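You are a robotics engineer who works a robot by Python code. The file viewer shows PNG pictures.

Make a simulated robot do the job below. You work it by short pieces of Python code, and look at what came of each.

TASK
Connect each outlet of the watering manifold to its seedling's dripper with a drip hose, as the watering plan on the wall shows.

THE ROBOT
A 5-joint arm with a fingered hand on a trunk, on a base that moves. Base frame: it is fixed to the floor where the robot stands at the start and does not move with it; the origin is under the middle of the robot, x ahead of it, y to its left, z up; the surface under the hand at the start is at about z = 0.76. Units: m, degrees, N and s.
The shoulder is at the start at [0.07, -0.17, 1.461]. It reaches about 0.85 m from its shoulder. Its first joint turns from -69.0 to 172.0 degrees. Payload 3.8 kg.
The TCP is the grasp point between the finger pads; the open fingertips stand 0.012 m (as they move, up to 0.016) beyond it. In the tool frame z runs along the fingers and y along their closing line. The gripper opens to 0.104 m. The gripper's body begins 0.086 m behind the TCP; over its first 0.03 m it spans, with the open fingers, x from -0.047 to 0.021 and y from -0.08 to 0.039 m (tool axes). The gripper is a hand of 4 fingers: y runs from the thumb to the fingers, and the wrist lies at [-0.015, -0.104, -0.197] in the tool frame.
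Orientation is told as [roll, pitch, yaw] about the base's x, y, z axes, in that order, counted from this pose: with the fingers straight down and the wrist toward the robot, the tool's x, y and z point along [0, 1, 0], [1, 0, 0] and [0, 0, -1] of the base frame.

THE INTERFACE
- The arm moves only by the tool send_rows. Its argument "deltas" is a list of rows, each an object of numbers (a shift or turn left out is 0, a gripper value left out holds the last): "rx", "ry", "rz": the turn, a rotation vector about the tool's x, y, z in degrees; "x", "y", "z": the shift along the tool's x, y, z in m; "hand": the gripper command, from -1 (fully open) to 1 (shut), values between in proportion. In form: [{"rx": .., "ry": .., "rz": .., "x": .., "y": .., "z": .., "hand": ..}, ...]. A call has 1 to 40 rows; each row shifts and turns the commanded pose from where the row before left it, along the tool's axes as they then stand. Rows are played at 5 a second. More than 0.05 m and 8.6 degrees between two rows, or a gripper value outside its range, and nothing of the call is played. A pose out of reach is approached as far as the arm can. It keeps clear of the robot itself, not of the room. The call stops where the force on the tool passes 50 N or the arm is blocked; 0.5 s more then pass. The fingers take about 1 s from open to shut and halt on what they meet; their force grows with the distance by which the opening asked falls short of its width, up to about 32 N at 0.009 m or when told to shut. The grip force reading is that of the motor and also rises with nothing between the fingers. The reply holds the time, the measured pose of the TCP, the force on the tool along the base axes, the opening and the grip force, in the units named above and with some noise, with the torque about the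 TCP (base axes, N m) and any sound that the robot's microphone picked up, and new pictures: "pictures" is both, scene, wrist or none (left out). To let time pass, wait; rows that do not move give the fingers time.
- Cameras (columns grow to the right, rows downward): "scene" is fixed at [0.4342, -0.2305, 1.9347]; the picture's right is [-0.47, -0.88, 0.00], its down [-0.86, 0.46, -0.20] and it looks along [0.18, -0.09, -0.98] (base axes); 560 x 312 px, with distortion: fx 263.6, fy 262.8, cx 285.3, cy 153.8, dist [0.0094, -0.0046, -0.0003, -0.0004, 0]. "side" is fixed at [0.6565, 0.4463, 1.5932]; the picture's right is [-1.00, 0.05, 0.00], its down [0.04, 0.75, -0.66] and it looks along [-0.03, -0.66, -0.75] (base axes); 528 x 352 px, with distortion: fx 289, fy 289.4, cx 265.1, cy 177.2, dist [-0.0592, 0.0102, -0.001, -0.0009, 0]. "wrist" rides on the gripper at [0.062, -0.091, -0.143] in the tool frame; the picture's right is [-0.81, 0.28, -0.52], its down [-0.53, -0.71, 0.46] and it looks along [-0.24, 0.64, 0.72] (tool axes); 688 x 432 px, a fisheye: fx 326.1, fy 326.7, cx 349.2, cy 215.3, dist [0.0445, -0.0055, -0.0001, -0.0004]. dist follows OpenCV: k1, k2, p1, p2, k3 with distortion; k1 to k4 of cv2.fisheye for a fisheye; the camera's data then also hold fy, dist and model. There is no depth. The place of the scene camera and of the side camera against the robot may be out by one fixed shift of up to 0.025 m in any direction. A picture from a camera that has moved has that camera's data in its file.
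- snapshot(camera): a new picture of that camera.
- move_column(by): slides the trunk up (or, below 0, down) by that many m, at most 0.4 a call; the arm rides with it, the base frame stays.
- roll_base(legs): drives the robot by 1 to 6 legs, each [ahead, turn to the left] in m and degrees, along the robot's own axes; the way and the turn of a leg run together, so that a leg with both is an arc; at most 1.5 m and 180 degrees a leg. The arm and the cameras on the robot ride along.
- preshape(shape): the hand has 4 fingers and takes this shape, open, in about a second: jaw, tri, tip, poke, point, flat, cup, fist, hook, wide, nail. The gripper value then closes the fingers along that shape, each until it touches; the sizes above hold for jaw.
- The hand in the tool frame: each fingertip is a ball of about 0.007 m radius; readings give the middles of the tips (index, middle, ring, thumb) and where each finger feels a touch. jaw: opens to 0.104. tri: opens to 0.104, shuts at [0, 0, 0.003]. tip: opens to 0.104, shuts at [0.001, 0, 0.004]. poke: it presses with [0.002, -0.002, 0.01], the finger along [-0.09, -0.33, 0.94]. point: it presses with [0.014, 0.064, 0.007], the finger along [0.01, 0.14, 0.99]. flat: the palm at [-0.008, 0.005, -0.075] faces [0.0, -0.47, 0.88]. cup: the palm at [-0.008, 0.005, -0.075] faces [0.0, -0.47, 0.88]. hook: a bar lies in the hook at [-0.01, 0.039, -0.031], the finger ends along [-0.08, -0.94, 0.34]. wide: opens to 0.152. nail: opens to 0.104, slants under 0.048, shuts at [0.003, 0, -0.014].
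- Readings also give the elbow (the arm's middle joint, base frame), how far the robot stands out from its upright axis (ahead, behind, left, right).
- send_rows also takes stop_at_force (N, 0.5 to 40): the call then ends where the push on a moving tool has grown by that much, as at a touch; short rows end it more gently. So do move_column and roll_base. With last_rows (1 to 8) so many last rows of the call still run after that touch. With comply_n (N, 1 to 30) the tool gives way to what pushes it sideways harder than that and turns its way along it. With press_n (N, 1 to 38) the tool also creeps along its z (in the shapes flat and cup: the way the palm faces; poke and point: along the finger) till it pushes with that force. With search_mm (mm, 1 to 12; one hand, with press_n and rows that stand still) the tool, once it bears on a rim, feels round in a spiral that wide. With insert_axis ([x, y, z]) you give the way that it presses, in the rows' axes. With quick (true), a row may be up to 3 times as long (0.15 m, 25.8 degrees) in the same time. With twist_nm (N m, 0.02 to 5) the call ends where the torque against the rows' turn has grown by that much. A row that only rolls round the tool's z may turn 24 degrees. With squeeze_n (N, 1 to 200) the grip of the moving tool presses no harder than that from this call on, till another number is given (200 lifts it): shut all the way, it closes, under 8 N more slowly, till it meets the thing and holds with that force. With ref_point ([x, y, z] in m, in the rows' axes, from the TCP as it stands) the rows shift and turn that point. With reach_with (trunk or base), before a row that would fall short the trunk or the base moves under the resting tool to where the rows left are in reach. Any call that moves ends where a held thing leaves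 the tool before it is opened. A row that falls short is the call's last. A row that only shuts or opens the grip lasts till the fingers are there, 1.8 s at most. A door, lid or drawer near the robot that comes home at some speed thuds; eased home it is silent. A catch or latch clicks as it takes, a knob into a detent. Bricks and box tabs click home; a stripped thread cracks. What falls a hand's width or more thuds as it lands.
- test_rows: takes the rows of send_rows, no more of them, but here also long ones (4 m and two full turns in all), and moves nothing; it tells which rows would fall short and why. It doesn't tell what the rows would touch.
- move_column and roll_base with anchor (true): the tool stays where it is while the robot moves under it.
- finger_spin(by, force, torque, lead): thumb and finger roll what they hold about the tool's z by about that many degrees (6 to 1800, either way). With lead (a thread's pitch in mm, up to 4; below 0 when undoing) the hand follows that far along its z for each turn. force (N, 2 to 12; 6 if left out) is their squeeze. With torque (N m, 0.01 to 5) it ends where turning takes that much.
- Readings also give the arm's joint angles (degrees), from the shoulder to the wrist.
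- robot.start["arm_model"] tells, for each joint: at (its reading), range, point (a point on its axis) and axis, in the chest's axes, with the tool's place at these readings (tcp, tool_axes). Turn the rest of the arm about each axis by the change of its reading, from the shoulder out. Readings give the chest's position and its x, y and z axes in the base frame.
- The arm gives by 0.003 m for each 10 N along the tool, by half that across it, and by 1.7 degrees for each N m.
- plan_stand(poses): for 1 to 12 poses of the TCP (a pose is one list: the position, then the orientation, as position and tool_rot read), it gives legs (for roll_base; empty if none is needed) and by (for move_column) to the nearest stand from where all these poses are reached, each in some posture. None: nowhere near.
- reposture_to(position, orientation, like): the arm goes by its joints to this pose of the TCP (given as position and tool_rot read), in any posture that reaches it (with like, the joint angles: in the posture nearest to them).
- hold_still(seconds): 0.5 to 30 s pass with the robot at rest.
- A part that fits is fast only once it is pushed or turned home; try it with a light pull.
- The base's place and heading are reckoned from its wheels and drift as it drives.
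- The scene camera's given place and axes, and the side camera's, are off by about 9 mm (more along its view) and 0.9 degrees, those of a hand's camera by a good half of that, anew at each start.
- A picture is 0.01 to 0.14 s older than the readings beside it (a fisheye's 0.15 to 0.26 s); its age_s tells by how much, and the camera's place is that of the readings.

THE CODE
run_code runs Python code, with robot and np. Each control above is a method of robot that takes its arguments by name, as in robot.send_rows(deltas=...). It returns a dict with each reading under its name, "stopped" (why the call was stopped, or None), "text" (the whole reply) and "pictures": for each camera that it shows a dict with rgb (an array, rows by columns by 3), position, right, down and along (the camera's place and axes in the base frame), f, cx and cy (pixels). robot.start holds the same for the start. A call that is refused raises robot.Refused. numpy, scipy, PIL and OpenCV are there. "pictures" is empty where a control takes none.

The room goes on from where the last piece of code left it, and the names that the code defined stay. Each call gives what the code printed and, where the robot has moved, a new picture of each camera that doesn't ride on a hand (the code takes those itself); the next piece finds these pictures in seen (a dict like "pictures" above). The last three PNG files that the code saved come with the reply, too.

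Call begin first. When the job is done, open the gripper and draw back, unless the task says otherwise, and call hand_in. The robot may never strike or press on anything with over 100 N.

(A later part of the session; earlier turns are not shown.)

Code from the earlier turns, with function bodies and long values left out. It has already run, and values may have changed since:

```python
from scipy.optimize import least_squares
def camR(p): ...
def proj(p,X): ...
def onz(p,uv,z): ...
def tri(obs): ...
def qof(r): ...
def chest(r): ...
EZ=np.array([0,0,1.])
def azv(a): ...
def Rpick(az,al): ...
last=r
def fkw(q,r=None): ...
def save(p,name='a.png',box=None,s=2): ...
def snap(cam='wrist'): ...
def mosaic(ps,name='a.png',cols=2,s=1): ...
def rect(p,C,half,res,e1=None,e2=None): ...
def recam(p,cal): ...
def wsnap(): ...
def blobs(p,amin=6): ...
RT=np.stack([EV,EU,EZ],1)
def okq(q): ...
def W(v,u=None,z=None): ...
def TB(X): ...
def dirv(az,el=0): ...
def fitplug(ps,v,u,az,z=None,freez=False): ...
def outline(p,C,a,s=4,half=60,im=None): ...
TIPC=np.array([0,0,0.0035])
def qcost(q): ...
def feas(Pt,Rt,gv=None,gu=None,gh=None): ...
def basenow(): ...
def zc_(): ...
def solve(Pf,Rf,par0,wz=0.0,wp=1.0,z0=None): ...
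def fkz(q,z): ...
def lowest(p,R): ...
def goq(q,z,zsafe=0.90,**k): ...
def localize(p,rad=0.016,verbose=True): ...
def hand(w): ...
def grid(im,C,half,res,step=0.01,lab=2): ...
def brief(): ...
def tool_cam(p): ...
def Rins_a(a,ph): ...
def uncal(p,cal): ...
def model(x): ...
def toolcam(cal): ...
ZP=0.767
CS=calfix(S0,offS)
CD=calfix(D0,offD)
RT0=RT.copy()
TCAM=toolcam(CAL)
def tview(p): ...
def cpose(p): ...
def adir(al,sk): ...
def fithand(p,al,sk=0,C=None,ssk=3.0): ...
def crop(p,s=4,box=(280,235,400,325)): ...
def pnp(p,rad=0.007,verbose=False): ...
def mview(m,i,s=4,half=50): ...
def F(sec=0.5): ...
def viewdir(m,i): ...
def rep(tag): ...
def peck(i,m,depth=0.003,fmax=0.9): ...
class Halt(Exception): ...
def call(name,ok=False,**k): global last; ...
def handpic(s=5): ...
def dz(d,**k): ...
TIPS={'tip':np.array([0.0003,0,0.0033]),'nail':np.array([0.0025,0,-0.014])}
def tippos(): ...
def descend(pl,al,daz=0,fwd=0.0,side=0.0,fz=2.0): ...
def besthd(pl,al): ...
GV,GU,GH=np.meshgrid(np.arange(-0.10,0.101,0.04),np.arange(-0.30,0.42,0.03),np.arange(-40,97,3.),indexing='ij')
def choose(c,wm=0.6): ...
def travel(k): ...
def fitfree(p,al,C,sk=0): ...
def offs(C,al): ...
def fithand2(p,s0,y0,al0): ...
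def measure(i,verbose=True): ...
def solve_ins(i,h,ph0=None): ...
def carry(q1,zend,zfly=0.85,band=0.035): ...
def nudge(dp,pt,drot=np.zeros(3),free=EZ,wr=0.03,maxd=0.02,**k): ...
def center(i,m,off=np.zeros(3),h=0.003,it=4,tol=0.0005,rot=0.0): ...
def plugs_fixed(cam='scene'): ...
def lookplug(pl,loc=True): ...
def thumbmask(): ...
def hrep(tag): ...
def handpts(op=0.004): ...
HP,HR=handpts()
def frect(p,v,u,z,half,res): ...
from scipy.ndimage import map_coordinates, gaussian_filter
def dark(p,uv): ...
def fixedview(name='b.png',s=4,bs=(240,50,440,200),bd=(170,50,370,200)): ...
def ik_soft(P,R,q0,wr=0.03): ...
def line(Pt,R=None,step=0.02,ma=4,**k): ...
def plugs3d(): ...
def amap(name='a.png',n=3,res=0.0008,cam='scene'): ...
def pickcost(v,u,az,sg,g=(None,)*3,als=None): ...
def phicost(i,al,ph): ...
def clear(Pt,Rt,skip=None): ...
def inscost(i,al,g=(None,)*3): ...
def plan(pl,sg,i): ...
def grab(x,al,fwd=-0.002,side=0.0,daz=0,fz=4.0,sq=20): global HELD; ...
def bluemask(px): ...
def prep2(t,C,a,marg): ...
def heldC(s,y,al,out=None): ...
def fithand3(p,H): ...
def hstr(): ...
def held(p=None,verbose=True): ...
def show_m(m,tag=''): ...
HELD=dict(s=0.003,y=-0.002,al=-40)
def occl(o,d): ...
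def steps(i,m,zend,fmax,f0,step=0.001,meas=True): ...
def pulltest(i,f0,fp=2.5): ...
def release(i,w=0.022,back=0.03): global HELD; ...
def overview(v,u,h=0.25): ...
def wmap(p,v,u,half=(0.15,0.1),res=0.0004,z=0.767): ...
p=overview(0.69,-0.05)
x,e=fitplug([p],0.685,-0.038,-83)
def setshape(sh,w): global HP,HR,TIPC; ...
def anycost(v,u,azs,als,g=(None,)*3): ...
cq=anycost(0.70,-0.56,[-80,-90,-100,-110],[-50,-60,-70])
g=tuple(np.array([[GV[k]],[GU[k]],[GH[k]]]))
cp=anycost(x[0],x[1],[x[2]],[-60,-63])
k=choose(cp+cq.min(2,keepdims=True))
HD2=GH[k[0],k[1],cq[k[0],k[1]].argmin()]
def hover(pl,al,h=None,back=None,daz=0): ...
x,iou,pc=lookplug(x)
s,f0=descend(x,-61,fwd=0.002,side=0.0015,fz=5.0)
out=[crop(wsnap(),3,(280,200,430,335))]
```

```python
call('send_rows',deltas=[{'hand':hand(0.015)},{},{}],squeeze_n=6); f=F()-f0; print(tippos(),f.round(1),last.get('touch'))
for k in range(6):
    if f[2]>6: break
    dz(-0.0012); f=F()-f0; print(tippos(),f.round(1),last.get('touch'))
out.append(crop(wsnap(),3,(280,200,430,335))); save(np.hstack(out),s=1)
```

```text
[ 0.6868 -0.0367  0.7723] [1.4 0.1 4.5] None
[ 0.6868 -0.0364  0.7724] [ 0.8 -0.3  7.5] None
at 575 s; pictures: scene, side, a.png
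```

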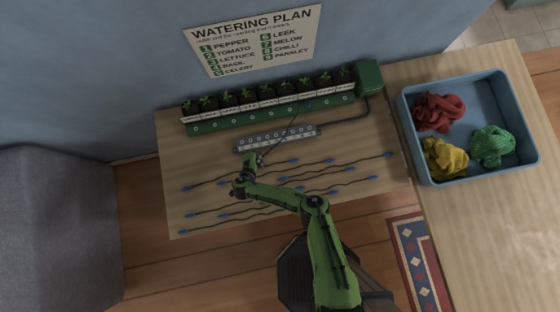

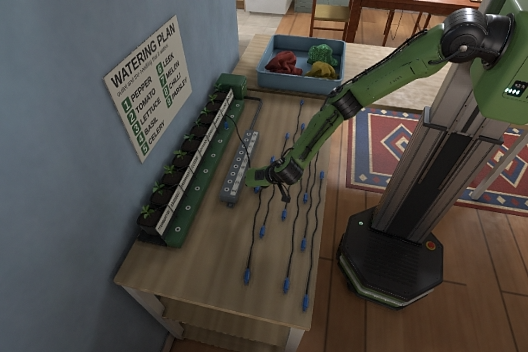

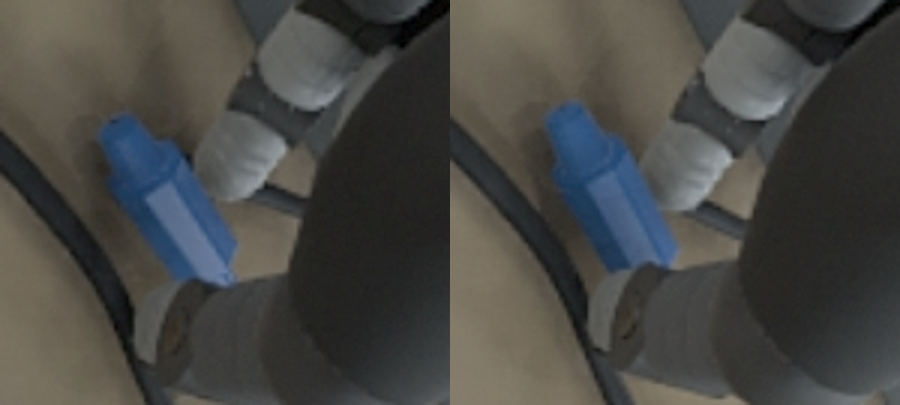

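```python
dz(0.002); print(F()-f0)
call('send_rows',deltas=[{'hand':hand(w)} for w in (0.02,0.026,0.032,0.038,0.044,0.05)]+[{}]); print(F()-f0,tippos())
dz(0.03); call('send_rows',deltas=[{'hand':hand(0.02)}]); s=hover(x,-61); x,iou,pc=lookplug(x); save(wmap(pc,0.685,-0.04,(0.1,0.07)),s=1)
```

```text
[2.14 0.1  4.27]
[-0.89 -0.01  1.79] [ 0.6872 -0.0362  0.7729]
plug [   0.6926   -0.0149 -111.6365] iou 0.93 rings 6
at 587 s; pictures: scene, side, a.png
```

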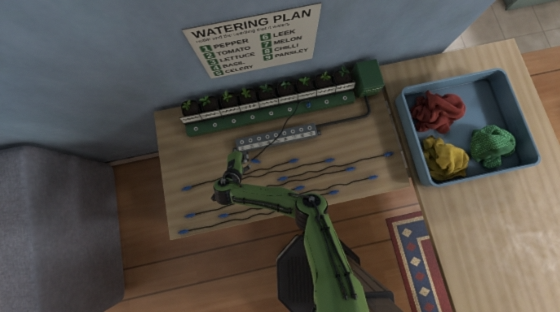

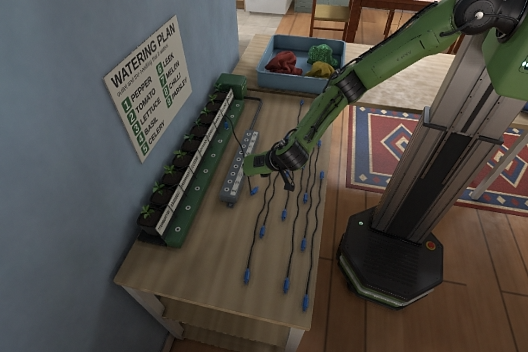

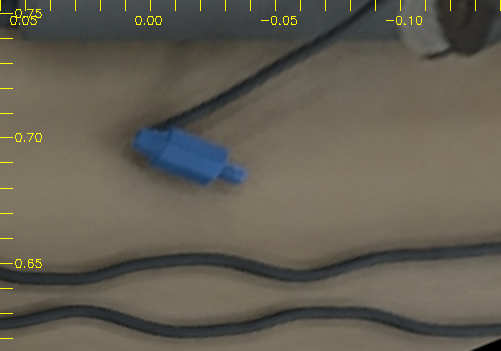

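```python
for al in (-50,-55,-61,-68,-75):
    s=solve(lambda R:W(x[0],x[1],ZP+0.002)-R@TIPC,lambda a:Rpick(x[2],a),al); print(al,s['c'].round(2),s['par'],s['q'].round(),clear(TB(s['P']),RT.T@s['R']))
cp=anycost(x[0],x[1],[x[2]],[-60,-63]); k=choose(cp+cq.min(2,keepdims=True))
```

```text
-50 15.76 -61.0 [ 16.  44.  54. -97.  69.] (np.float64(0.0015332090910763546), np.float64(0.05500000000000001))
-55 6.32 -61.0 [ 16.  44.  54. -97.  69.] (np.float64(0.0015332090910763546), np.float64(0.05500000000000001))
-61 1.63 -62.0 [ 16.  43.  53. -94.  70.] (np.float64(0.0015227781538345092), np.float64(0.05500000000000001))
-68 0.43 -69.0 [ 15.  41.  46. -81.  76.] (np.float64(0.0014540040863155806), np.float64(0.05500000000000001))
-75 0.61 -75.0 [ 13.  39.  42. -71.  82.] (np.float64(0.0014014976351284297), np.float64(0.05500000000000001))
stand 0.02 -0.00 68 cost 0.08 0.24
at 587 s; pictures: none, as the robot has not moved
```

```python
s,f0=descend(x,-69,fwd=0.006,side=-0.0015,fz=5.0); out=[crop(wsnap(),3,(280,200,430,335))]
if tippos()[2]<0.7712:
    call('send_rows',deltas=[{'hand':1.0},{},{}],squeeze_n=8); dz(0.015); F(); brief(); out.append(crop(wsnap(),3,(280,200,430,335)))
save(np.hstack(out),s=1)
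```

```text
al -69.0 err (array([ 0.5, -0.6,  0.5]), array([-0.2, -0.1, -0. ])) tip z 0.7695 F [-1.1 -0.6  5.2] touch [[0.0028, 0.0192, 0.0119], None, None, [0.0034, -0.0205, 0.0116]]
contact_force: [0.5, -0.1, 0.1] | mean force: [-0.07, 0.23, -0.08] | moment: [-0.04, 0.0, 0.02] | fingertips: [[0.001, 0.0096, 0.0038], [-0.0078, -0.0034, -0.0549], [-0.0249, -0.0061, -0.0637], [0.0, -0.01, 0.0025]] | touch: [[0.0013, 0.0076, 0.0003], -, -, [-0.0004, -0.0043, 0.0014]] | stops so far: 8, the hardest at 54 N
at 605 s; pictures: scene, side, a.png
```

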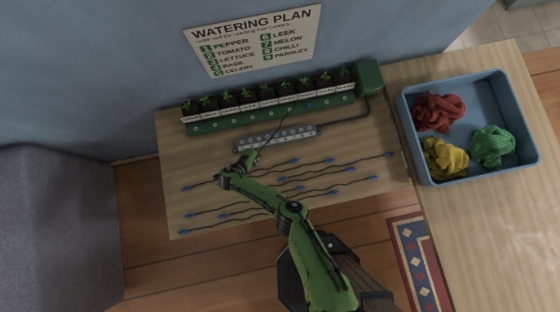

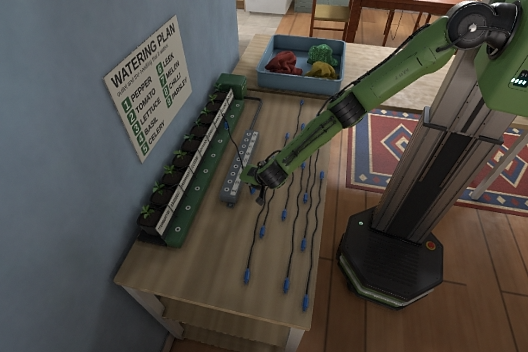

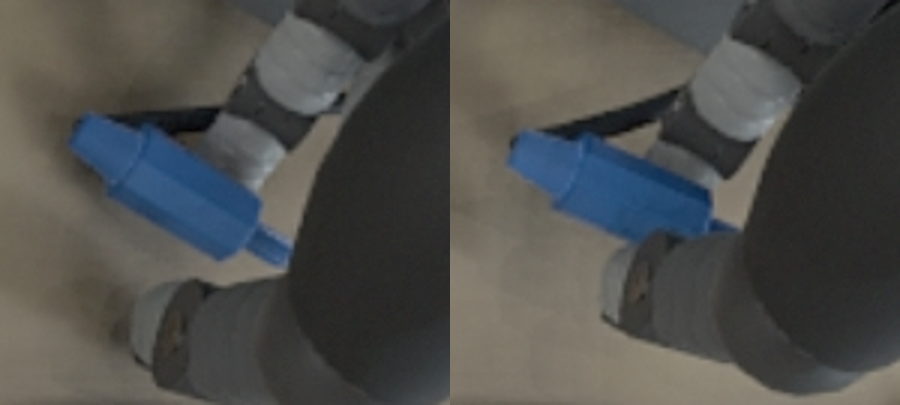

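```python
dz(0.07); call('roll_base',legs=[[0,-16]]); call('roll_base',legs=[[0,-17]]); print(tippos(),last.get('touch'))
line([0.70,-0.50,0.85],Rpick(-110,-65)); line([0.70,-0.57,0.83],Rpick(-92,-60)); F(); print(last.get('touch')); save(wsnap(),'w.png',s=1); fixedview(s=3.5,bd=(170,60,370,220),bs=(220,60,420,220))
```

```text
Traceback (most recent call last):
  File "code71", line 2, in <module>
    dz(0.07); call('roll_base',legs=[[0,-16]]); call('roll_base',legs=[[0,-17]]); print(tippos(),last.get('touch'))
    ~~^^^^^^
  File "code36", line 3, in dz
    def dz(d,**k): return call('move_column',by=float(d),ok='stop_at_force' in k,**k)
                          ~~~~^^^^^^^^^^^^^^^^^^^^^^^^^^^^^^^^^^^^^^^^^^^^^^^^^^^^^^^
  File "code33", line 9, in call
    if not(ok and 'as much as was asked' in last['stopped']): raise Halt(name+': '+last['stopped'])
                                                              ^^^^^^^^^^^^^^^^^^^^^^^^^^^^^^^^^^^^^
Halt: move_column: the held thing left the tool; the commanded pose is now the measured one
at 607 s; pictures: scene, side
```

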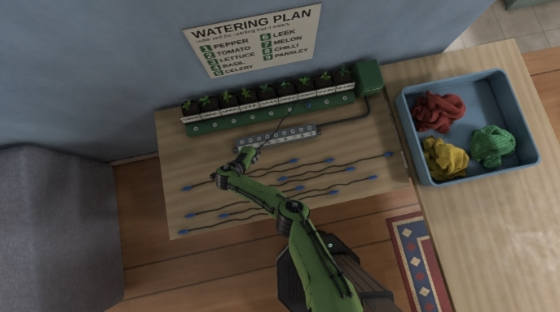

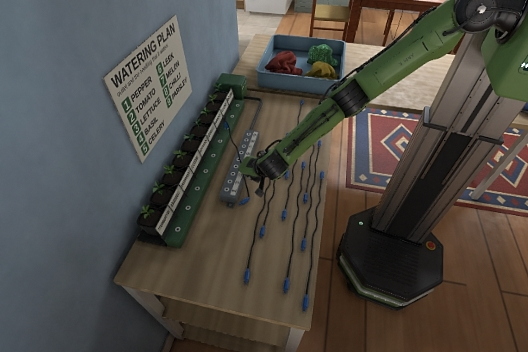

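```python
call('send_rows',deltas=[{'hand':hand(0.024)}]); dz(0.05); p=overview(0.71,0.03); save(wmap(p,0.71,0.0),s=1); save(p,'w.png',s=1)
```

```text
at 614 s; pictures: scene, side, a.png, w.png
```

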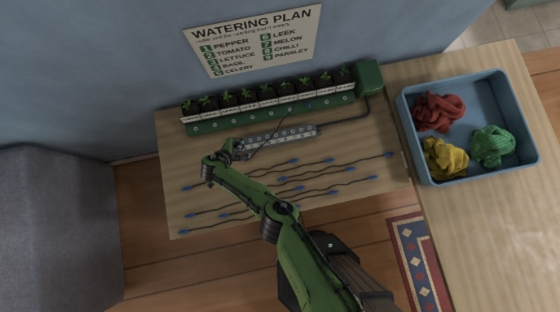

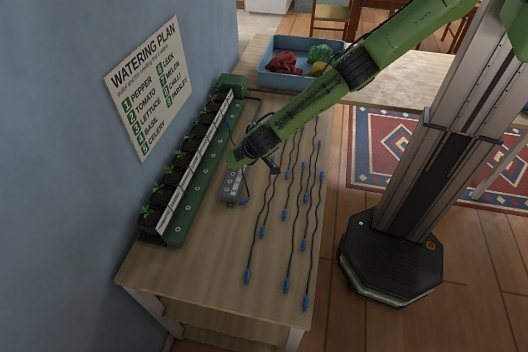

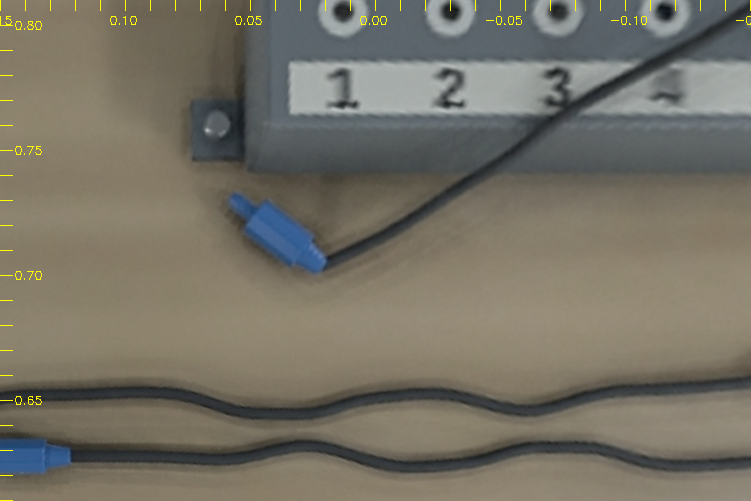

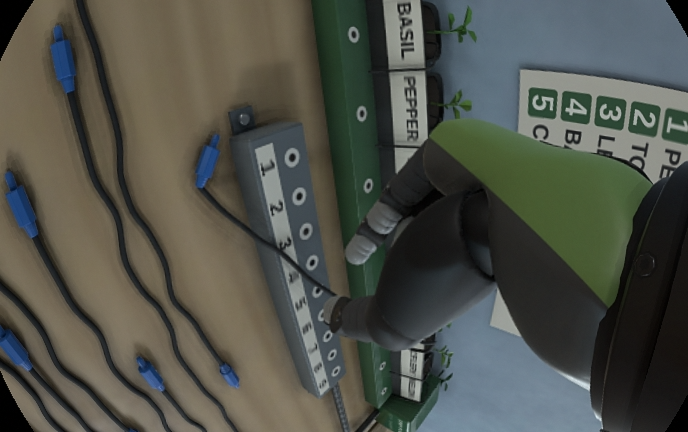

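```python
def hosefind(views,v,u,az,zr=(0.762,0.88),lat=0.03,half=0.012):
    a=azv(az); n=np.cross(EZ,a); L=np.arange(-lat,lat,0.0007); Z=np.arange(*zr,0.0007); best=None
    Gs=[gaussian_filter(p['rgb'][...,1].astype(float),0.8) for p in views]
    for daz in (-20,-10,0,10,20):
      for el in (-30,-15,0,15,30):
        d=dirv(az+daz,el); X=W(v,u,0)+L[:,None,None]*n+Z[None,:,None]*EZ; sc=0
        for p,g in zip(views,Gs):
            e=np.cross(d,W(v,u,0.8)-p['position']); e/=np.linalg.norm(e)
            def S(Y): uv=proj(p,Y.reshape(-1,3)); return map_coordinates(g,[uv[:,1],uv[:,0]],order=1,cval=np.nan).reshape(Y.shape[:2])
            c=0
            for t in (-half,0,half):
                m=S(X+t*d); c=c+np.log((np.minimum(S(X+t*d+0.005*e),S(X+t*d-0.005*e))+8)/(m+8))
            sc=sc+np.minimum(np.nan_to_num(c,nan=-1)/3,0.7)+0.1*np.nan_to_num(c,nan=-1)/3
        sc=gaussian_filter(sc,1.5); k=np.unravel_index(sc.argmax(),sc.shape)
        if best is None or sc[k]>best[0]: best=(sc[k],TB(X[k]),az+daz,el)
    print('hose',np.round(best[0],2),best[1].round(4),best[2:]); return best
setshape('nail',0.028); pa=overview(0.82,-0.17); save(pa,'w.png',s=1)
c,z=feas(np.array([0.83,-0.18,0.82]),RT.T@Rpick(-60,-60),*basenow()[:,None]); print(c)
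q=qof(last); q[4]-=50; print(q,lowest(*fkw(q))); goq(q,zc_(),zsafe=0.9); F(); pb=pnp(wsnap())[0]; save(pb,'b.png',s=1)
for v,u in ((0.76,-0.07),(0.80,-0.13),(0.83,-0.18),(0.86,-0.22)): hosefind([pa,pb,p],v,u,-58)
```

```text
[inf]
[  3.6  49.   33.1 -40.7 -58.5] 0.9050790228515844
hose 1.03 [ 0.7541 -0.0737  0.8103] (-68, 30)
hose 1.24 [ 0.7918 -0.1351  0.7977] (-38, 15)
hose 0.9 [ 0.8473 -0.1692  0.832 ] (-38, 0)
hose 1.4 [ 0.8625 -0.2185  0.8789] (-38, -15)
at 624 s; pictures: scene, side, w.png, b.png
```

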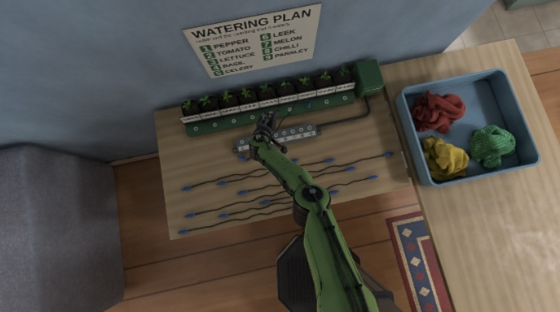

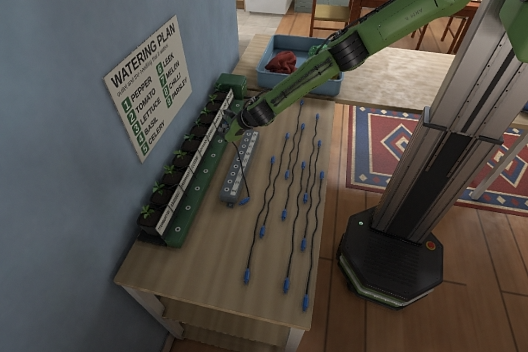

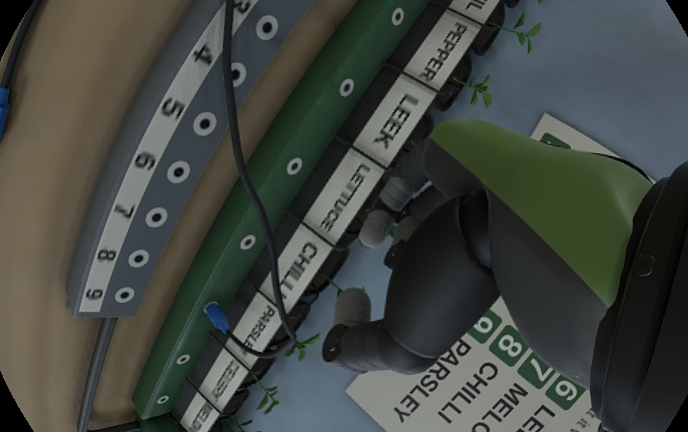

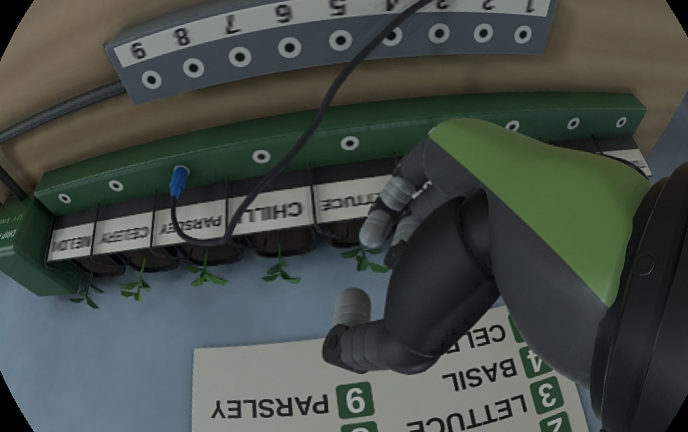

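```python
def dens(pts,n=30):
    pts=np.array(pts,float); return np.concatenate([a+(b-a)*np.linspace(0,1,n,endpoint=False)[:,None] for a,b in zip(pts[:-1],pts[1:])])
def curve3d(pA,A,others,zr=(0.76,0.93)):
    Z=np.arange(*zr,0.0005); o=[]
    for uv in A:
        X=np.array([onz(pA,uv,z) for z in Z]); ds=[np.linalg.norm(proj(pB,X)[:,None]-dens(B)[None],axis=2).min(1) for pB,B in others]
        d=np.sqrt(np.sum(np.square(ds),0)); k=d.argmin(); w=Z[d<d.min()+1.5]; print(uv,TB(X[k]).round(3),'d %.1f'%d[k],'z range %.3f %.3f'%(w.min(),w.max())); o.append(TB(X[k]))
    return np.array(o)
A=[(228,10),(229,60),(232,120),(240,160),(255,195),(268,230),(275,280),(296,343)]
B=[(432,0),(400,20),(370,48),(340,78),(322,110),(303,140),(275,170),(248,200),(230,235),(205,242),(180,232),(173,205)]
Cc=[(201,188),(222,211),(250,232),(282,254),(305,276),(335,295)]
H=curve3d(pa,A,[(pb,B)]); H2=curve3d(pa,A[:3],[(p,Cc)])
```

```text
(228, 10) [ 0.769 -0.053  0.76 ] d 1.8 z range 0.760 0.787
(229, 60) [ 0.761 -0.086  0.817] d 0.0 z range 0.771 0.831
(232, 120) [ 0.826 -0.122  0.762] d 1.2 z range 0.760 0.865
(240, 160) [ 0.772 -0.128  0.86 ] d 0.1 z range 0.818 0.904
(255, 195) [ 0.814 -0.15   0.843] d 0.0 z range 0.826 0.854
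(268, 230) [ 0.821 -0.163  0.862] d 0.7 z range 0.813 0.874
(275, 280) [ 0.85  -0.199  0.869] d 0.0 z range 0.795 0.930
(296, 343) [ 0.84  -0.216  0.915] d 0.1 z range 0.914 0.923
(228, 10) [ 0.748 -0.062  0.805] d 0.1 z range 0.800 0.810
(229, 60) [ 0.759 -0.087  0.821] d 0.2 z range 0.818 0.824
(232, 120) [ 0.779 -0.115  0.827] d 1.5 z range 0.823 0.830
at 624 s; pictures: none, as the robot has not moved
```

```python
def solve_hose(Pt,az,daz=(0,-8,8,-16,16,-24,24),als=(-70,-60,-80,-89,80,70)):
    best=None
    for da in daz:
        for al in als:
            s=solve(lambda R:W(Pt)-R@TIPC,lambda a:Rpick(az+da+(180 if al>0 else 0),a),al,wp=0.2); h=clear(TB(s['P']),RT.T@s['R'])[0]; s['c']+=(da/14)**2+(max(0,0.006-h)/0.003)**2; s['hard']=h; s['da']=da
            if best is None or s['c']<best['c']: best=s
        if best['c']<0.6: break
    print('hose grip',{k:np.round(best[k],3) for k in ('c','q','z','par','da','hard')}); return best
s=solve_hose([0.768,-0.10,0.815],-58); assert s['c']<5
call('send_rows',deltas=[{'hand':hand(0.036)}]); goq(s['q'],s['z']+0.05,zsafe=0.86); dz(s['z']-zc_(),stop_at_force=2.5); F(); print(tippos(),last['stopped'])
out=[crop(wsnap(),3,(270,170,450,350))]
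call('send_rows',deltas=[{'hand':1.0},{},{}],squeeze_n=14); dz(0.04,stop_at_force=3); F(); out.append(crop(wsnap(),3,(270,170,450,350))); mosaic(out)
```

```text
hose grip {'c': np.float64(0.271), 'q': array([-10.569,  48.833,  50.207, -38.675,  46.712]), 'z': np.float64(1.372), 'par': np.float64(-57.0), 'da': np.int64(0), 'hard': np.float64(0.016)}
[ 0.7655 -0.1002  0.8178] None
at 642 s; pictures: scene, side, a.png
```

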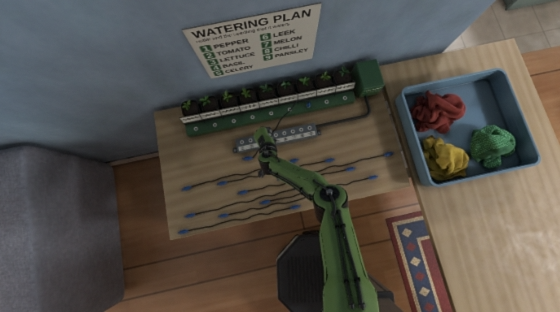

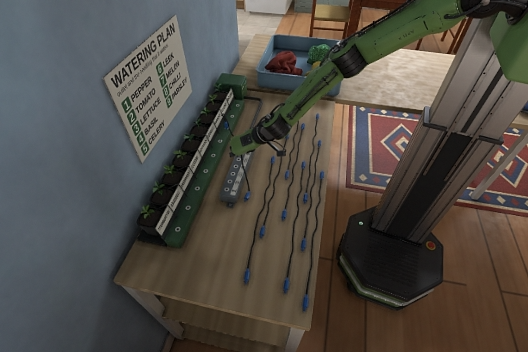

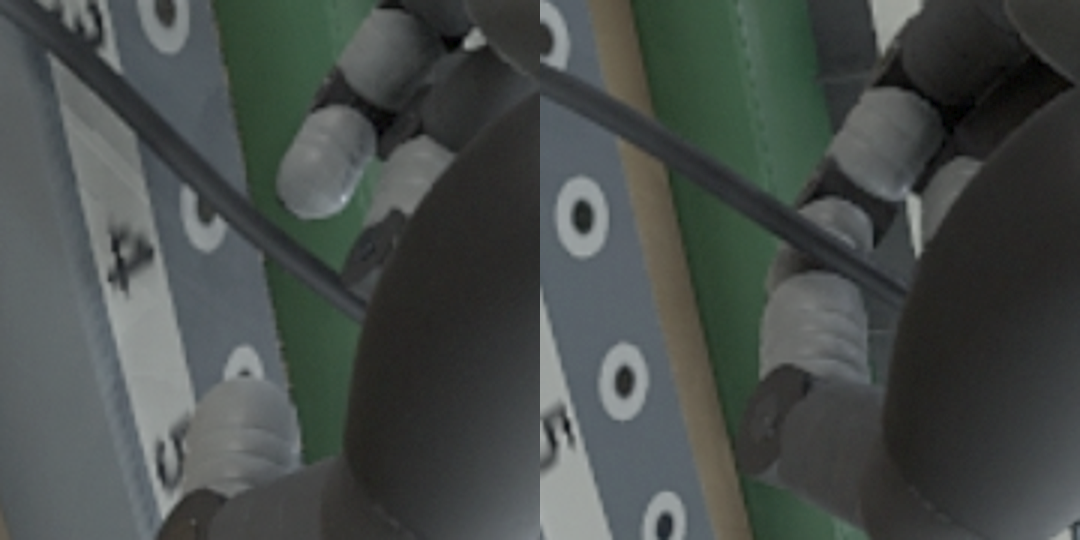

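```python
line([0.725,-0.14,0.90]); call('roll_base',legs=[[0,-14]]); print(tippos()); line([0.70,tippos()[1]-0.02,0.91]); call('roll_base',legs=[[0,-14]]); print(tippos())
line([0.69,-0.51,0.89],stop_at_force=5); F(); save(wsnap(),'w.png',s=1); fixedview(s=3.5,bd=(170,60,370,220),bs=(220,60,420,220))
```

```text
at [ 0.726 -0.139  0.9  ] q [-37.1  59.6  77.7 -50.1  70.2] ang err 3
[ 0.722  -0.312   0.9004]
at [ 0.701 -0.334  0.909] q [-47.4  64.3  83.8 -51.1  80.2] ang err 0
[ 0.6504 -0.4939  0.9086]
at [ 0.689 -0.509  0.891] q [-34.2  58.1  68.6 -42.3  66.9] ang err 0
at 655 s; pictures: scene, side, w.png, b.png
```

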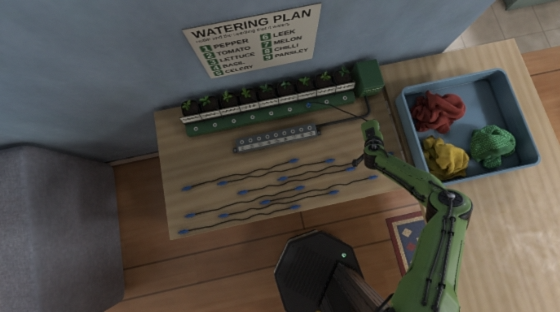

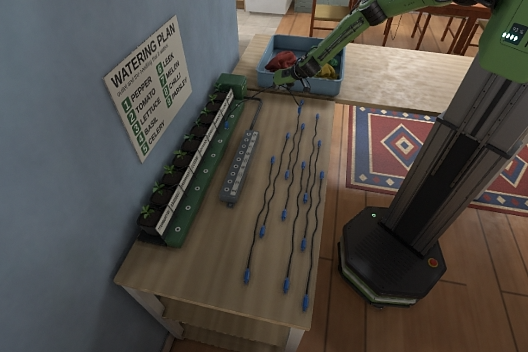

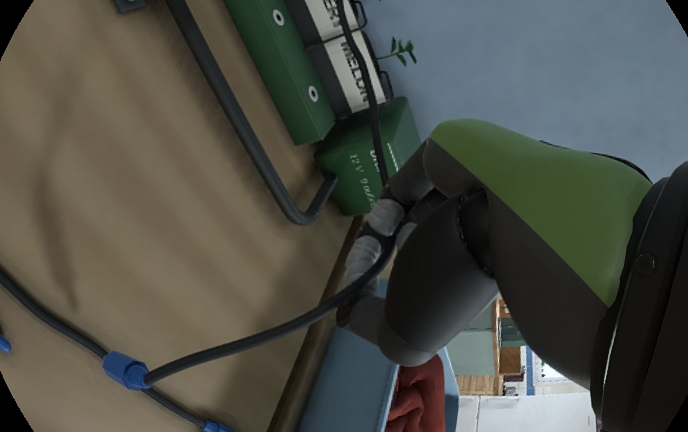

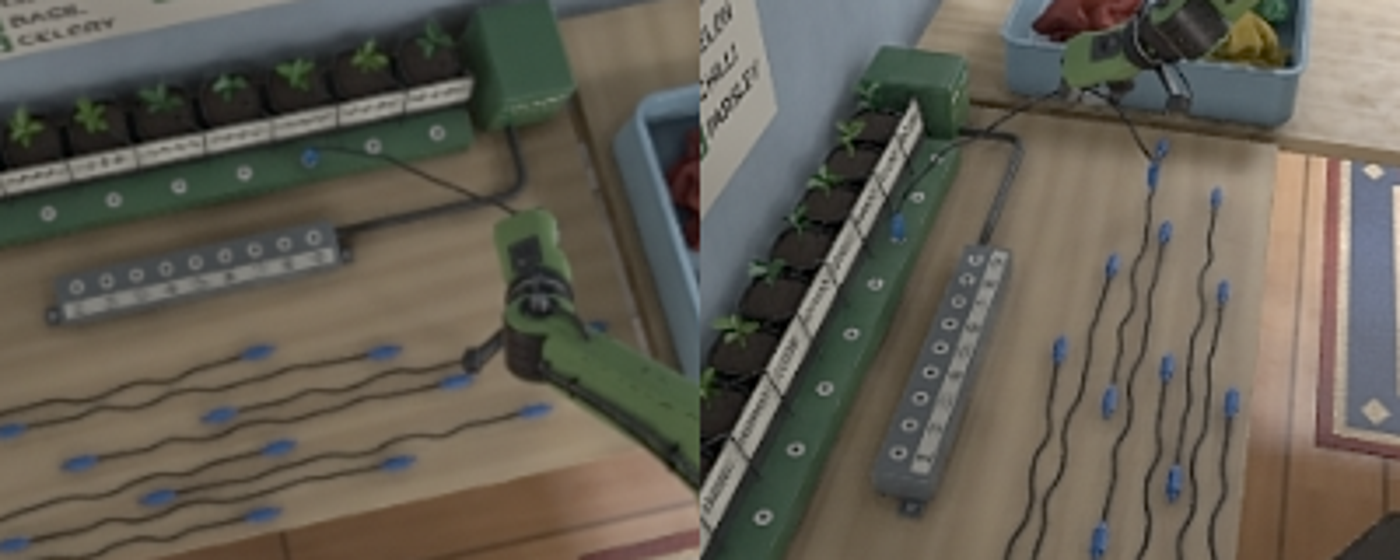

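```python
def toF0(p):
    q=dict(p); M=RT0@RT.T; q['position']=RT0@TB(p['position'])
    for k in ('right','down','along'): q[k]=M@p[k]
    return q
def hanging(near,rad=0.13):
    a=toF0(wsnap()); o=[]
    for cam,cal in (('side',CD),('scene',CS)):
        b=recam(snap(cam),cal)
        for ca,_ in blobs(a,30):
            for cb,_ in blobs(b,3):
                X,e=tri([(a,ca),(b,cb)]); t=X@RT0
                if np.abs(e[0]).max()<6 and np.abs(e[1]).max()<2 and t[2]>0.755 and np.linalg.norm(t-near)<rad: o.append(t)
    return np.array(o)
print(hanging([0.62,-0.47,0.8]))
line([0.765,-0.56,0.915],stop_at_force=5); F(1.5); print(hanging([0.68,-0.55,0.8])); save(wsnap(),'w.png',s=1)
```

```text
[[ 0.5985 -0.4849  0.8026]]
at [ 0.765 -0.559  0.914] q [-18.5  57.7  43.4 -26.   54.3] ang err 5
[[ 0.6775 -0.5323  0.8265]]
at 661 s; pictures: scene, side, w.png
```

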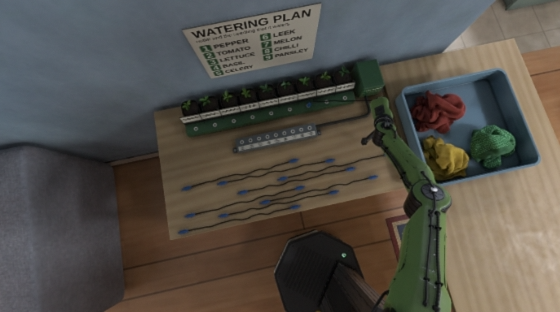

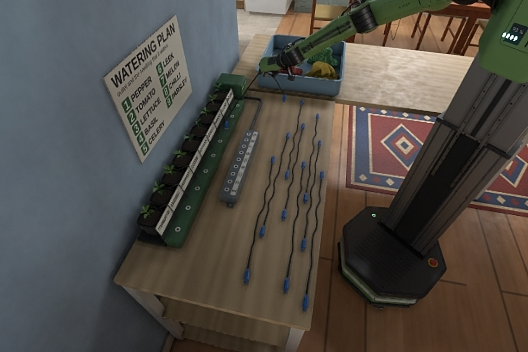

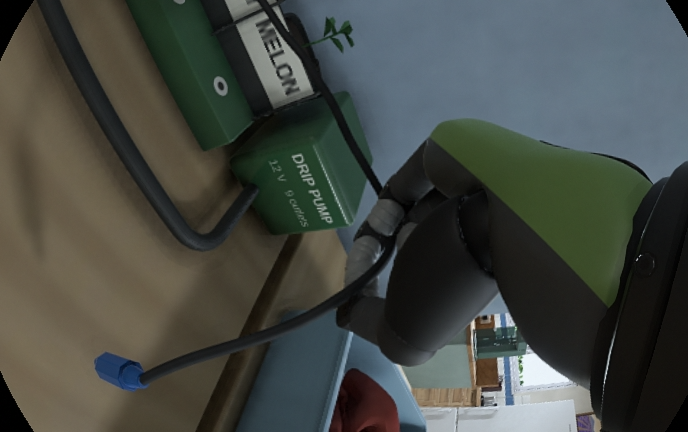

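```python
line([0.778,-0.585,0.914]); F(1.0); h=hanging([0.69,-0.55,0.82]); print(h)
dz(0.783-h[0][2]); t=tippos()
line(t+[0,0.015,-0.004],step=0.005); line(t+[0,0.035,-0.016],step=0.005); line(t+[0,0.055,-0.04],step=0.006,stop_at_force=5); F(); print(hanging([0.69,-0.54,0.78]))
line([0.782,-0.48,0.815],step=0.008,stop_at_force=5); F(); print(hanging([0.69,-0.54,0.78])); save(wsnap(),'w.png',s=1)
```

```text
at [ 0.779 -0.579  0.913] q [ -7.7  55.9  27.2 -15.3  44.8] ang err 1
[[ 0.6934 -0.552   0.8288]]
at [ 0.777 -0.571  0.864] q [ -8.6  55.8  30.7 -18.9  45.9] ang err 0
at [ 0.775 -0.55   0.854] q [ -7.7  54.4  33.1 -21.7  45. ] ang err 1
at [ 0.775 -0.528  0.83 ] q [ -0.2  51.3  24.6 -15.2  38.9] ang err 3
[]
at [ 0.783 -0.481  0.818] q [  5.3  48.6  23.7 -15.6  34.2] ang err 3
[]
at 673 s; pictures: scene, side, w.png
```

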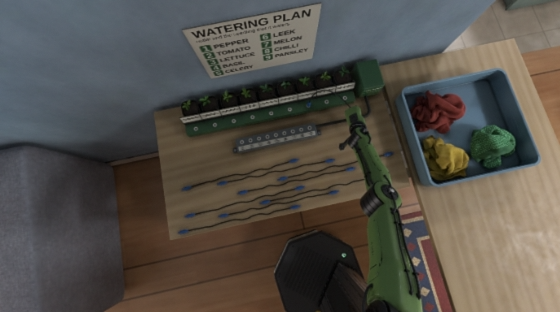

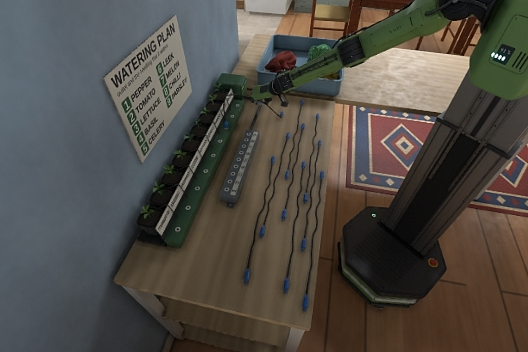

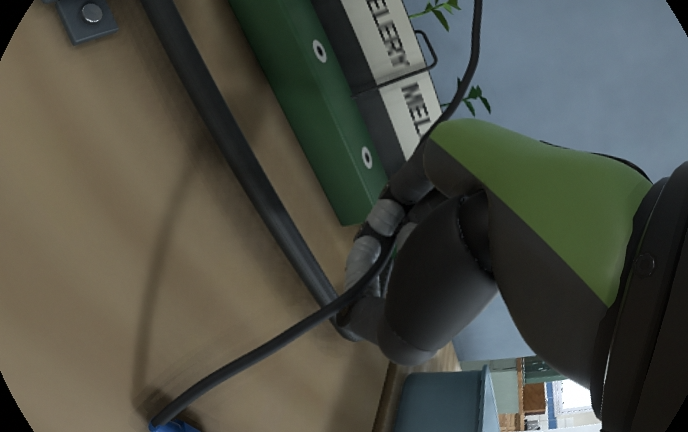

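```python
call('send_rows',deltas=[{'hand':hand(0.02)},{'hand':hand(0.035)},{'hand':hand(0.05)},{},{}]); dz(0.14,stop_at_force=3); print(last['stopped'])
call('send_rows',deltas=[{'hand':hand(0.024)}]); p=overview(0.68,-0.47); save(wmap(p,0.72,-0.47,(0.19,0.16),0.0005),s=1); save(p,'w.png',s=1)
```

```text
None
at 689 s; pictures: scene, side, a.png, w.png
```

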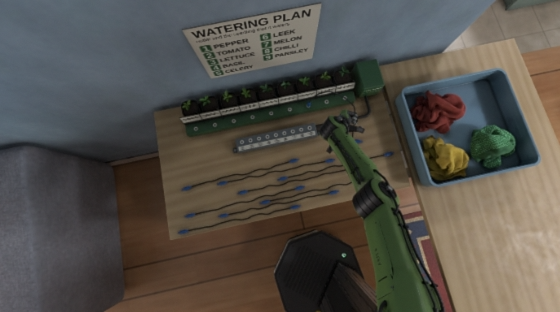

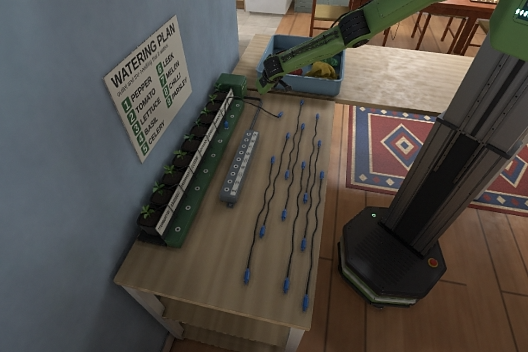

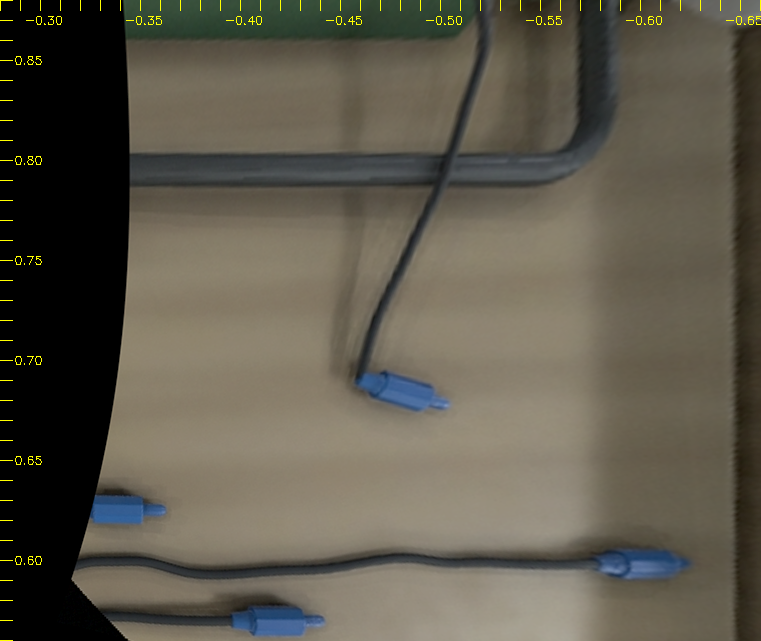

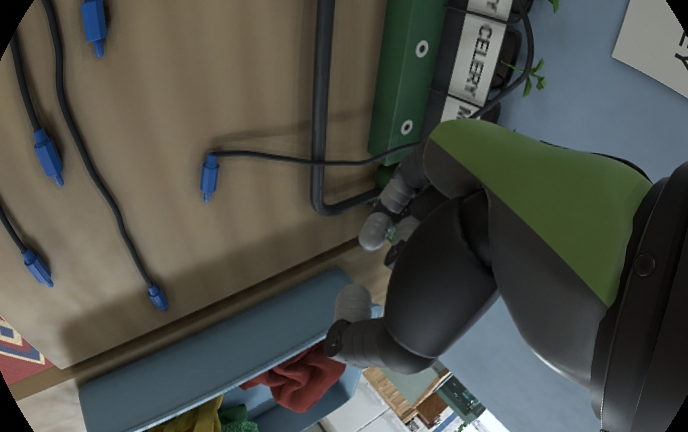

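```python
x,e=fitplug([p],0.684,-0.484,-105); print(x,e); k=plan(x,-1,8); travel(k)
s=hover(x,-41); x,iou,pc=lookplug(x); save(pc,'w.png',s=1); assert iou>0.75
def grab(x,al,fwd=-0.002,side=0.0,daz=0,fz=4.0,sq=20,zmax=0.7695):
    global HELD
    s,f0=descend(x,al,daz=daz,fwd=fwd,side=side,fz=fz); out=[crop(wsnap(),3,(300,215,430,335))]; save(out[0],s=1)
    if tippos()[2]>zmax: raise Halt('tips too high')
    call('send_rows',deltas=[{'hand':1.0},{},{}],squeeze_n=10); dz(0.012); call('send_rows',deltas=[{'hand':1.0},{},{}],squeeze_n=sq)
    HELD=dict(s=-fwd,y=-0.0015,al=s['par']); t=last.get('touch') or [None]*4; print('tips',last['fingertips'][0],last['fingertips'][3],'touch',t)
    p=wsnap(); out.append(crop(p,3,(300,215,430,335))); save(np.hstack(out),s=1); held(p)
    out.append(outline(tview(p),HELD['C'],adir(HELD['al'],0),3,60)); save(np.hstack(out),s=1)
grab(x,-41,fwd=-0.001)
```

```text
[   0.6844   -0.4803 -107.1314    0.767     0.    ] 0.058646671178430115
clear [(-50, 6), (-40, 5), (-30, 6), (-20, 6), (-10, 7), (0, 7), (10, 7), (20, 9), (30, 10), (40, 11), (50, 10)] min 0.02 0.05
stand 0.02 -0.15 53 cost 0.11 0.15
base [ 0.0198 -0.1537 53.2956]
plug [   0.6854   -0.4803 -106.9656] iou 0.94 rings 1
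al -40.0 err (array([ 1.5, -0.2, -1.6]), array([-0.1,  0.2,  0.4])) tip z 0.7674 F [ 0.5 -0.9  5.7] touch [[0.0061, 0.0163, -0.0058], None, None, [0.0087, -0.0153, -0.0075]]
tips [0.0054, 0.0101, -0.0132] [0.0033, -0.0135, -0.0145] touch [[0.003, 0.0055, -0.0112], None, None, [0.0018, -0.0079, -0.0125]]
held s 0.8 y -1.6 out 1.7 al -38.7 iou 0.88
at 726 s; pictures: scene, side, w.png, a.png
```

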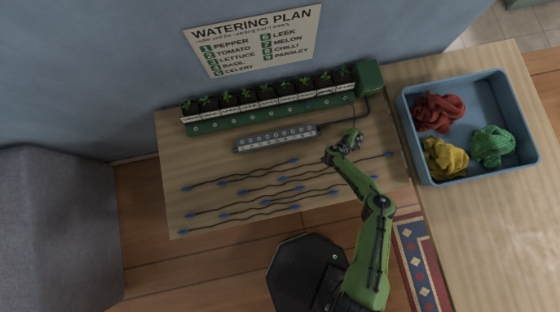

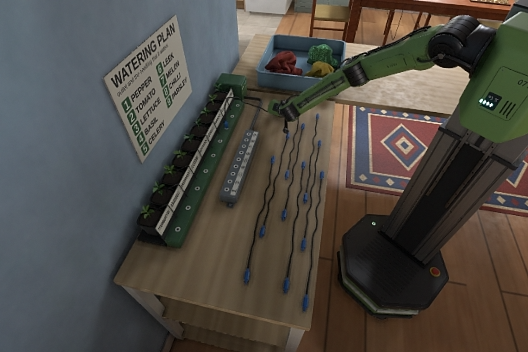

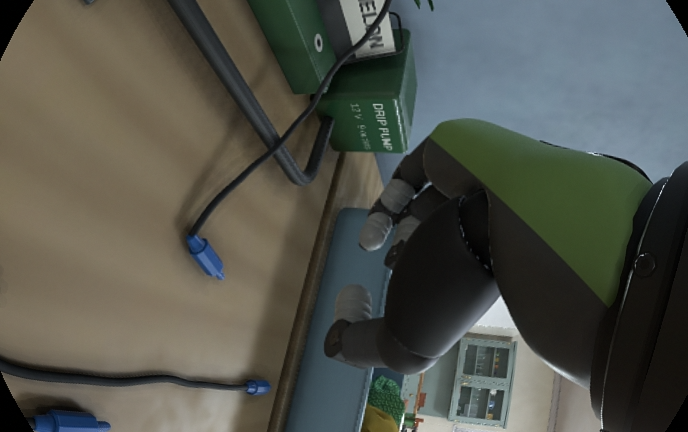

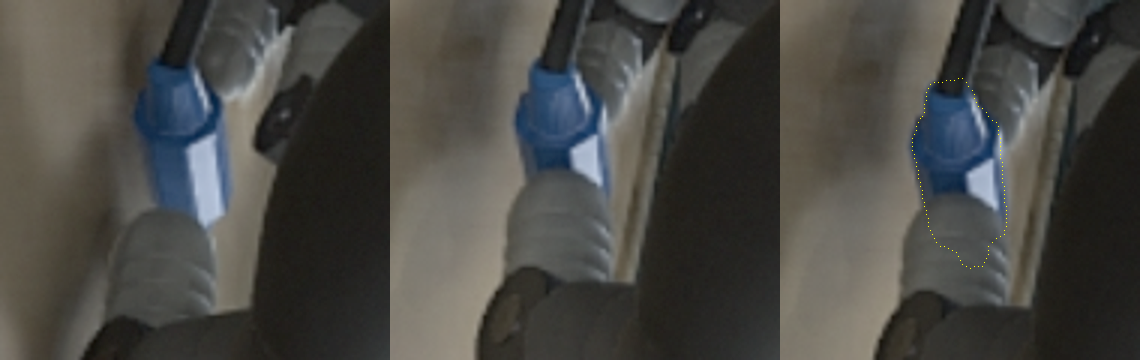

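```python
HEARD=[]
def call(name,ok=False,**k):
    global last
    last=getattr(robot,name)(**k)
    for l in last['text'].split('\n'):
        if l.startswith('heard'): print('SOUND',l); HEARD.append(l)
    if last['stopped'] and not(ok and 'as much as was asked' in last['stopped']): raise Halt(name+': '+last['stopped'])
    return last
def approach(i,zfly=0.86,ph0=None):
    si=solve_ins(i,0.03,ph0); carry(si['q'],si['z'],zfly=zfly); F(); p=wsnap(); localize(p); m=measure(i)
    if np.linalg.norm(m['d'][:2])>19: raise Halt('far off')
    m=center(i,m,h=0.014,rot=1.0); return m
def feed(i,m,off=np.zeros(3)):
    """centre, then step down; returns (entered, m, f0)"""
    m=center(i,m,off=off,h=0.003,tol=0.0006); f0=F(); m,f=steps(i,m,-0.0065,3.2,f0)
    return m['d'][2]<-4.2,m,f,f0
def pushhome(i,m,f0,fmax=17):
    HEARD.clear(); log=''; extra=0
    for k in range(22):
        dz(-0.0015); f=(F()-f0)@RT; log+=f' {f[2]:.1f}'
        if any('snap' in h for h in HEARD):
            extra+=1
            if extra>1: break
        if f[2]>fmax or np.linalg.norm(f[:2])>7: break
        if k%4==3:
            m=measure(i,False)
            if np.linalg.norm(m['aw'][:2])>0.2: break
    m=measure(i,False); show_m(m,'push'+log+f' F {f.round(1)}'); return any('snap' in h for h in HEARD),m
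m=approach(8); save(m['p'],'w.png',s=1)
ent,m,f,f0=feed(8,m); save(mview(m,8),s=1); print(ent)
if ent:
    ok,m=pushhome(8,m,f0); print('snapped',ok)
```

```text
ins {'c': np.float64(0.002), 'q': array([-13.927,  51.495,  55.006, -16.66 , 129.346]), 'z': np.float64(1.36), 'ph': np.float64(1.5), 'hard': np.float64(0.011), 'soft': np.float64(0.055)}
loc [1, 2, 3, 4, 5, 6, 7, 11, 12, 13, 14] shift [-0.78 -1.1   0.11] res mm 0.6
 tip-socket [ 1.1 -2.4 30.7] tilt [-0.1 -0.1] | s 0.5 y -2.0 out 2.2 al -38.6 iou 0.93 rings 10
centered tip-socket [-1.3 -0.7 13.8] tilt [-1. -1.] | s 0.8 y -2.0 out 2.0 al -39.8 iou 0.92 rings 10
centered tip-socket [ 0.1 -0.2  2.4] tilt [-1.2 -1.6] | s 1.4 y -2.0 out 1.8 al -40.5 iou 0.93 rings 9
 1.4:(0.5,0.1,0.1) 0.4:(0.5,0.0,0.1) -0.6:(0.2,0.2,0.5) -1.6:(1.1,0.0,0.8) -2.6:(1.0,-0.4,0.6) -3.6:(-0.1,-0.4,0.4) -4.6:(0.1,0.2,1.9) -5.6:(2.2,-0.2,2.3) -6.6:(2.7,-0.4,2.2)
 tip-socket [ 0.9 -0.8 -7.2] tilt [-0.3 -0.4] | s 2.6 y -1.2 out 1.6 al -39.0 iou 0.92 rings 10
True
SOUND heard: snap
push 4.5 4.5 7.1 7.7 9.7 7.5 8.0 10.1 F [ 0.1 -1.8 10.1] tip-socket [  1.   -0.3 -14.3] tilt [0.6 0.4] | s 2.1 y -1.5 out 1.9 al -37.9 iou 0.92 rings 10
snapped True
at 766 s; pictures: scene, side, w.png, a.png
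```

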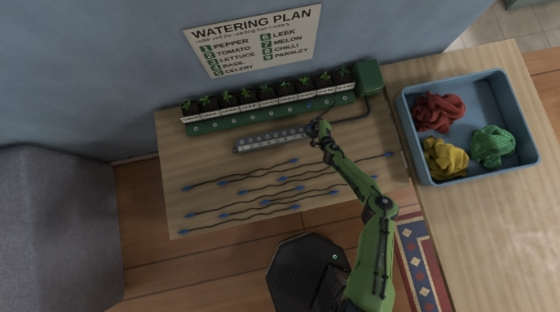

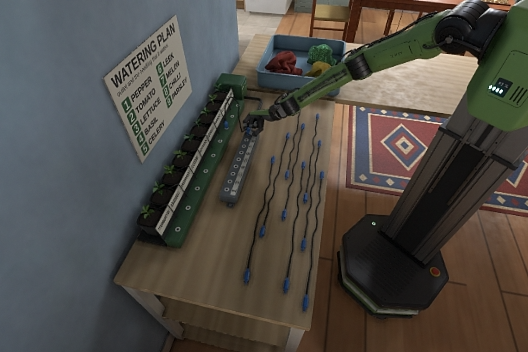

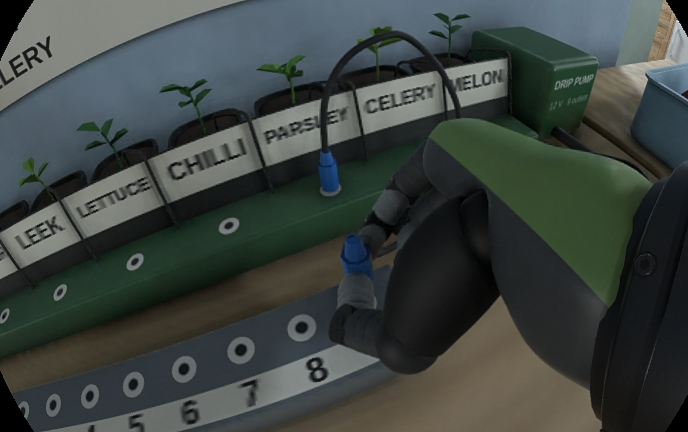

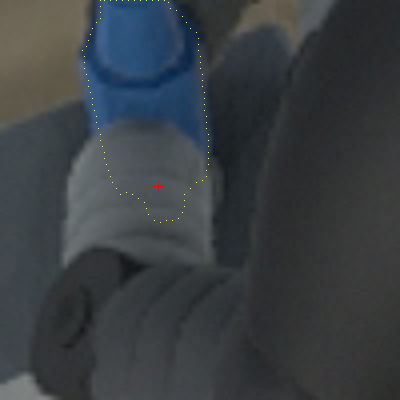

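```python
print(pulltest(8,f0)); release(8); F(); p=wsnap(); save(p,'w.png',s=1); dz(min(0.08,last['trunk travel left (down, up)'][1])); fixedview(s=3.5,bd=(170,60,370,220),bs=(220,60,420,220))
```

```text
pull 3.6 -1.1 -0.6 -1.7 -5.0 tip-socket [  1.1   0.2 -13.9] tilt [0.1 0.2] | s 4.2 y -1.4 out 1.8 al -38.3 iou 0.91 rings 11
True
at 786 s; pictures: scene, side, w.png, b.png
```

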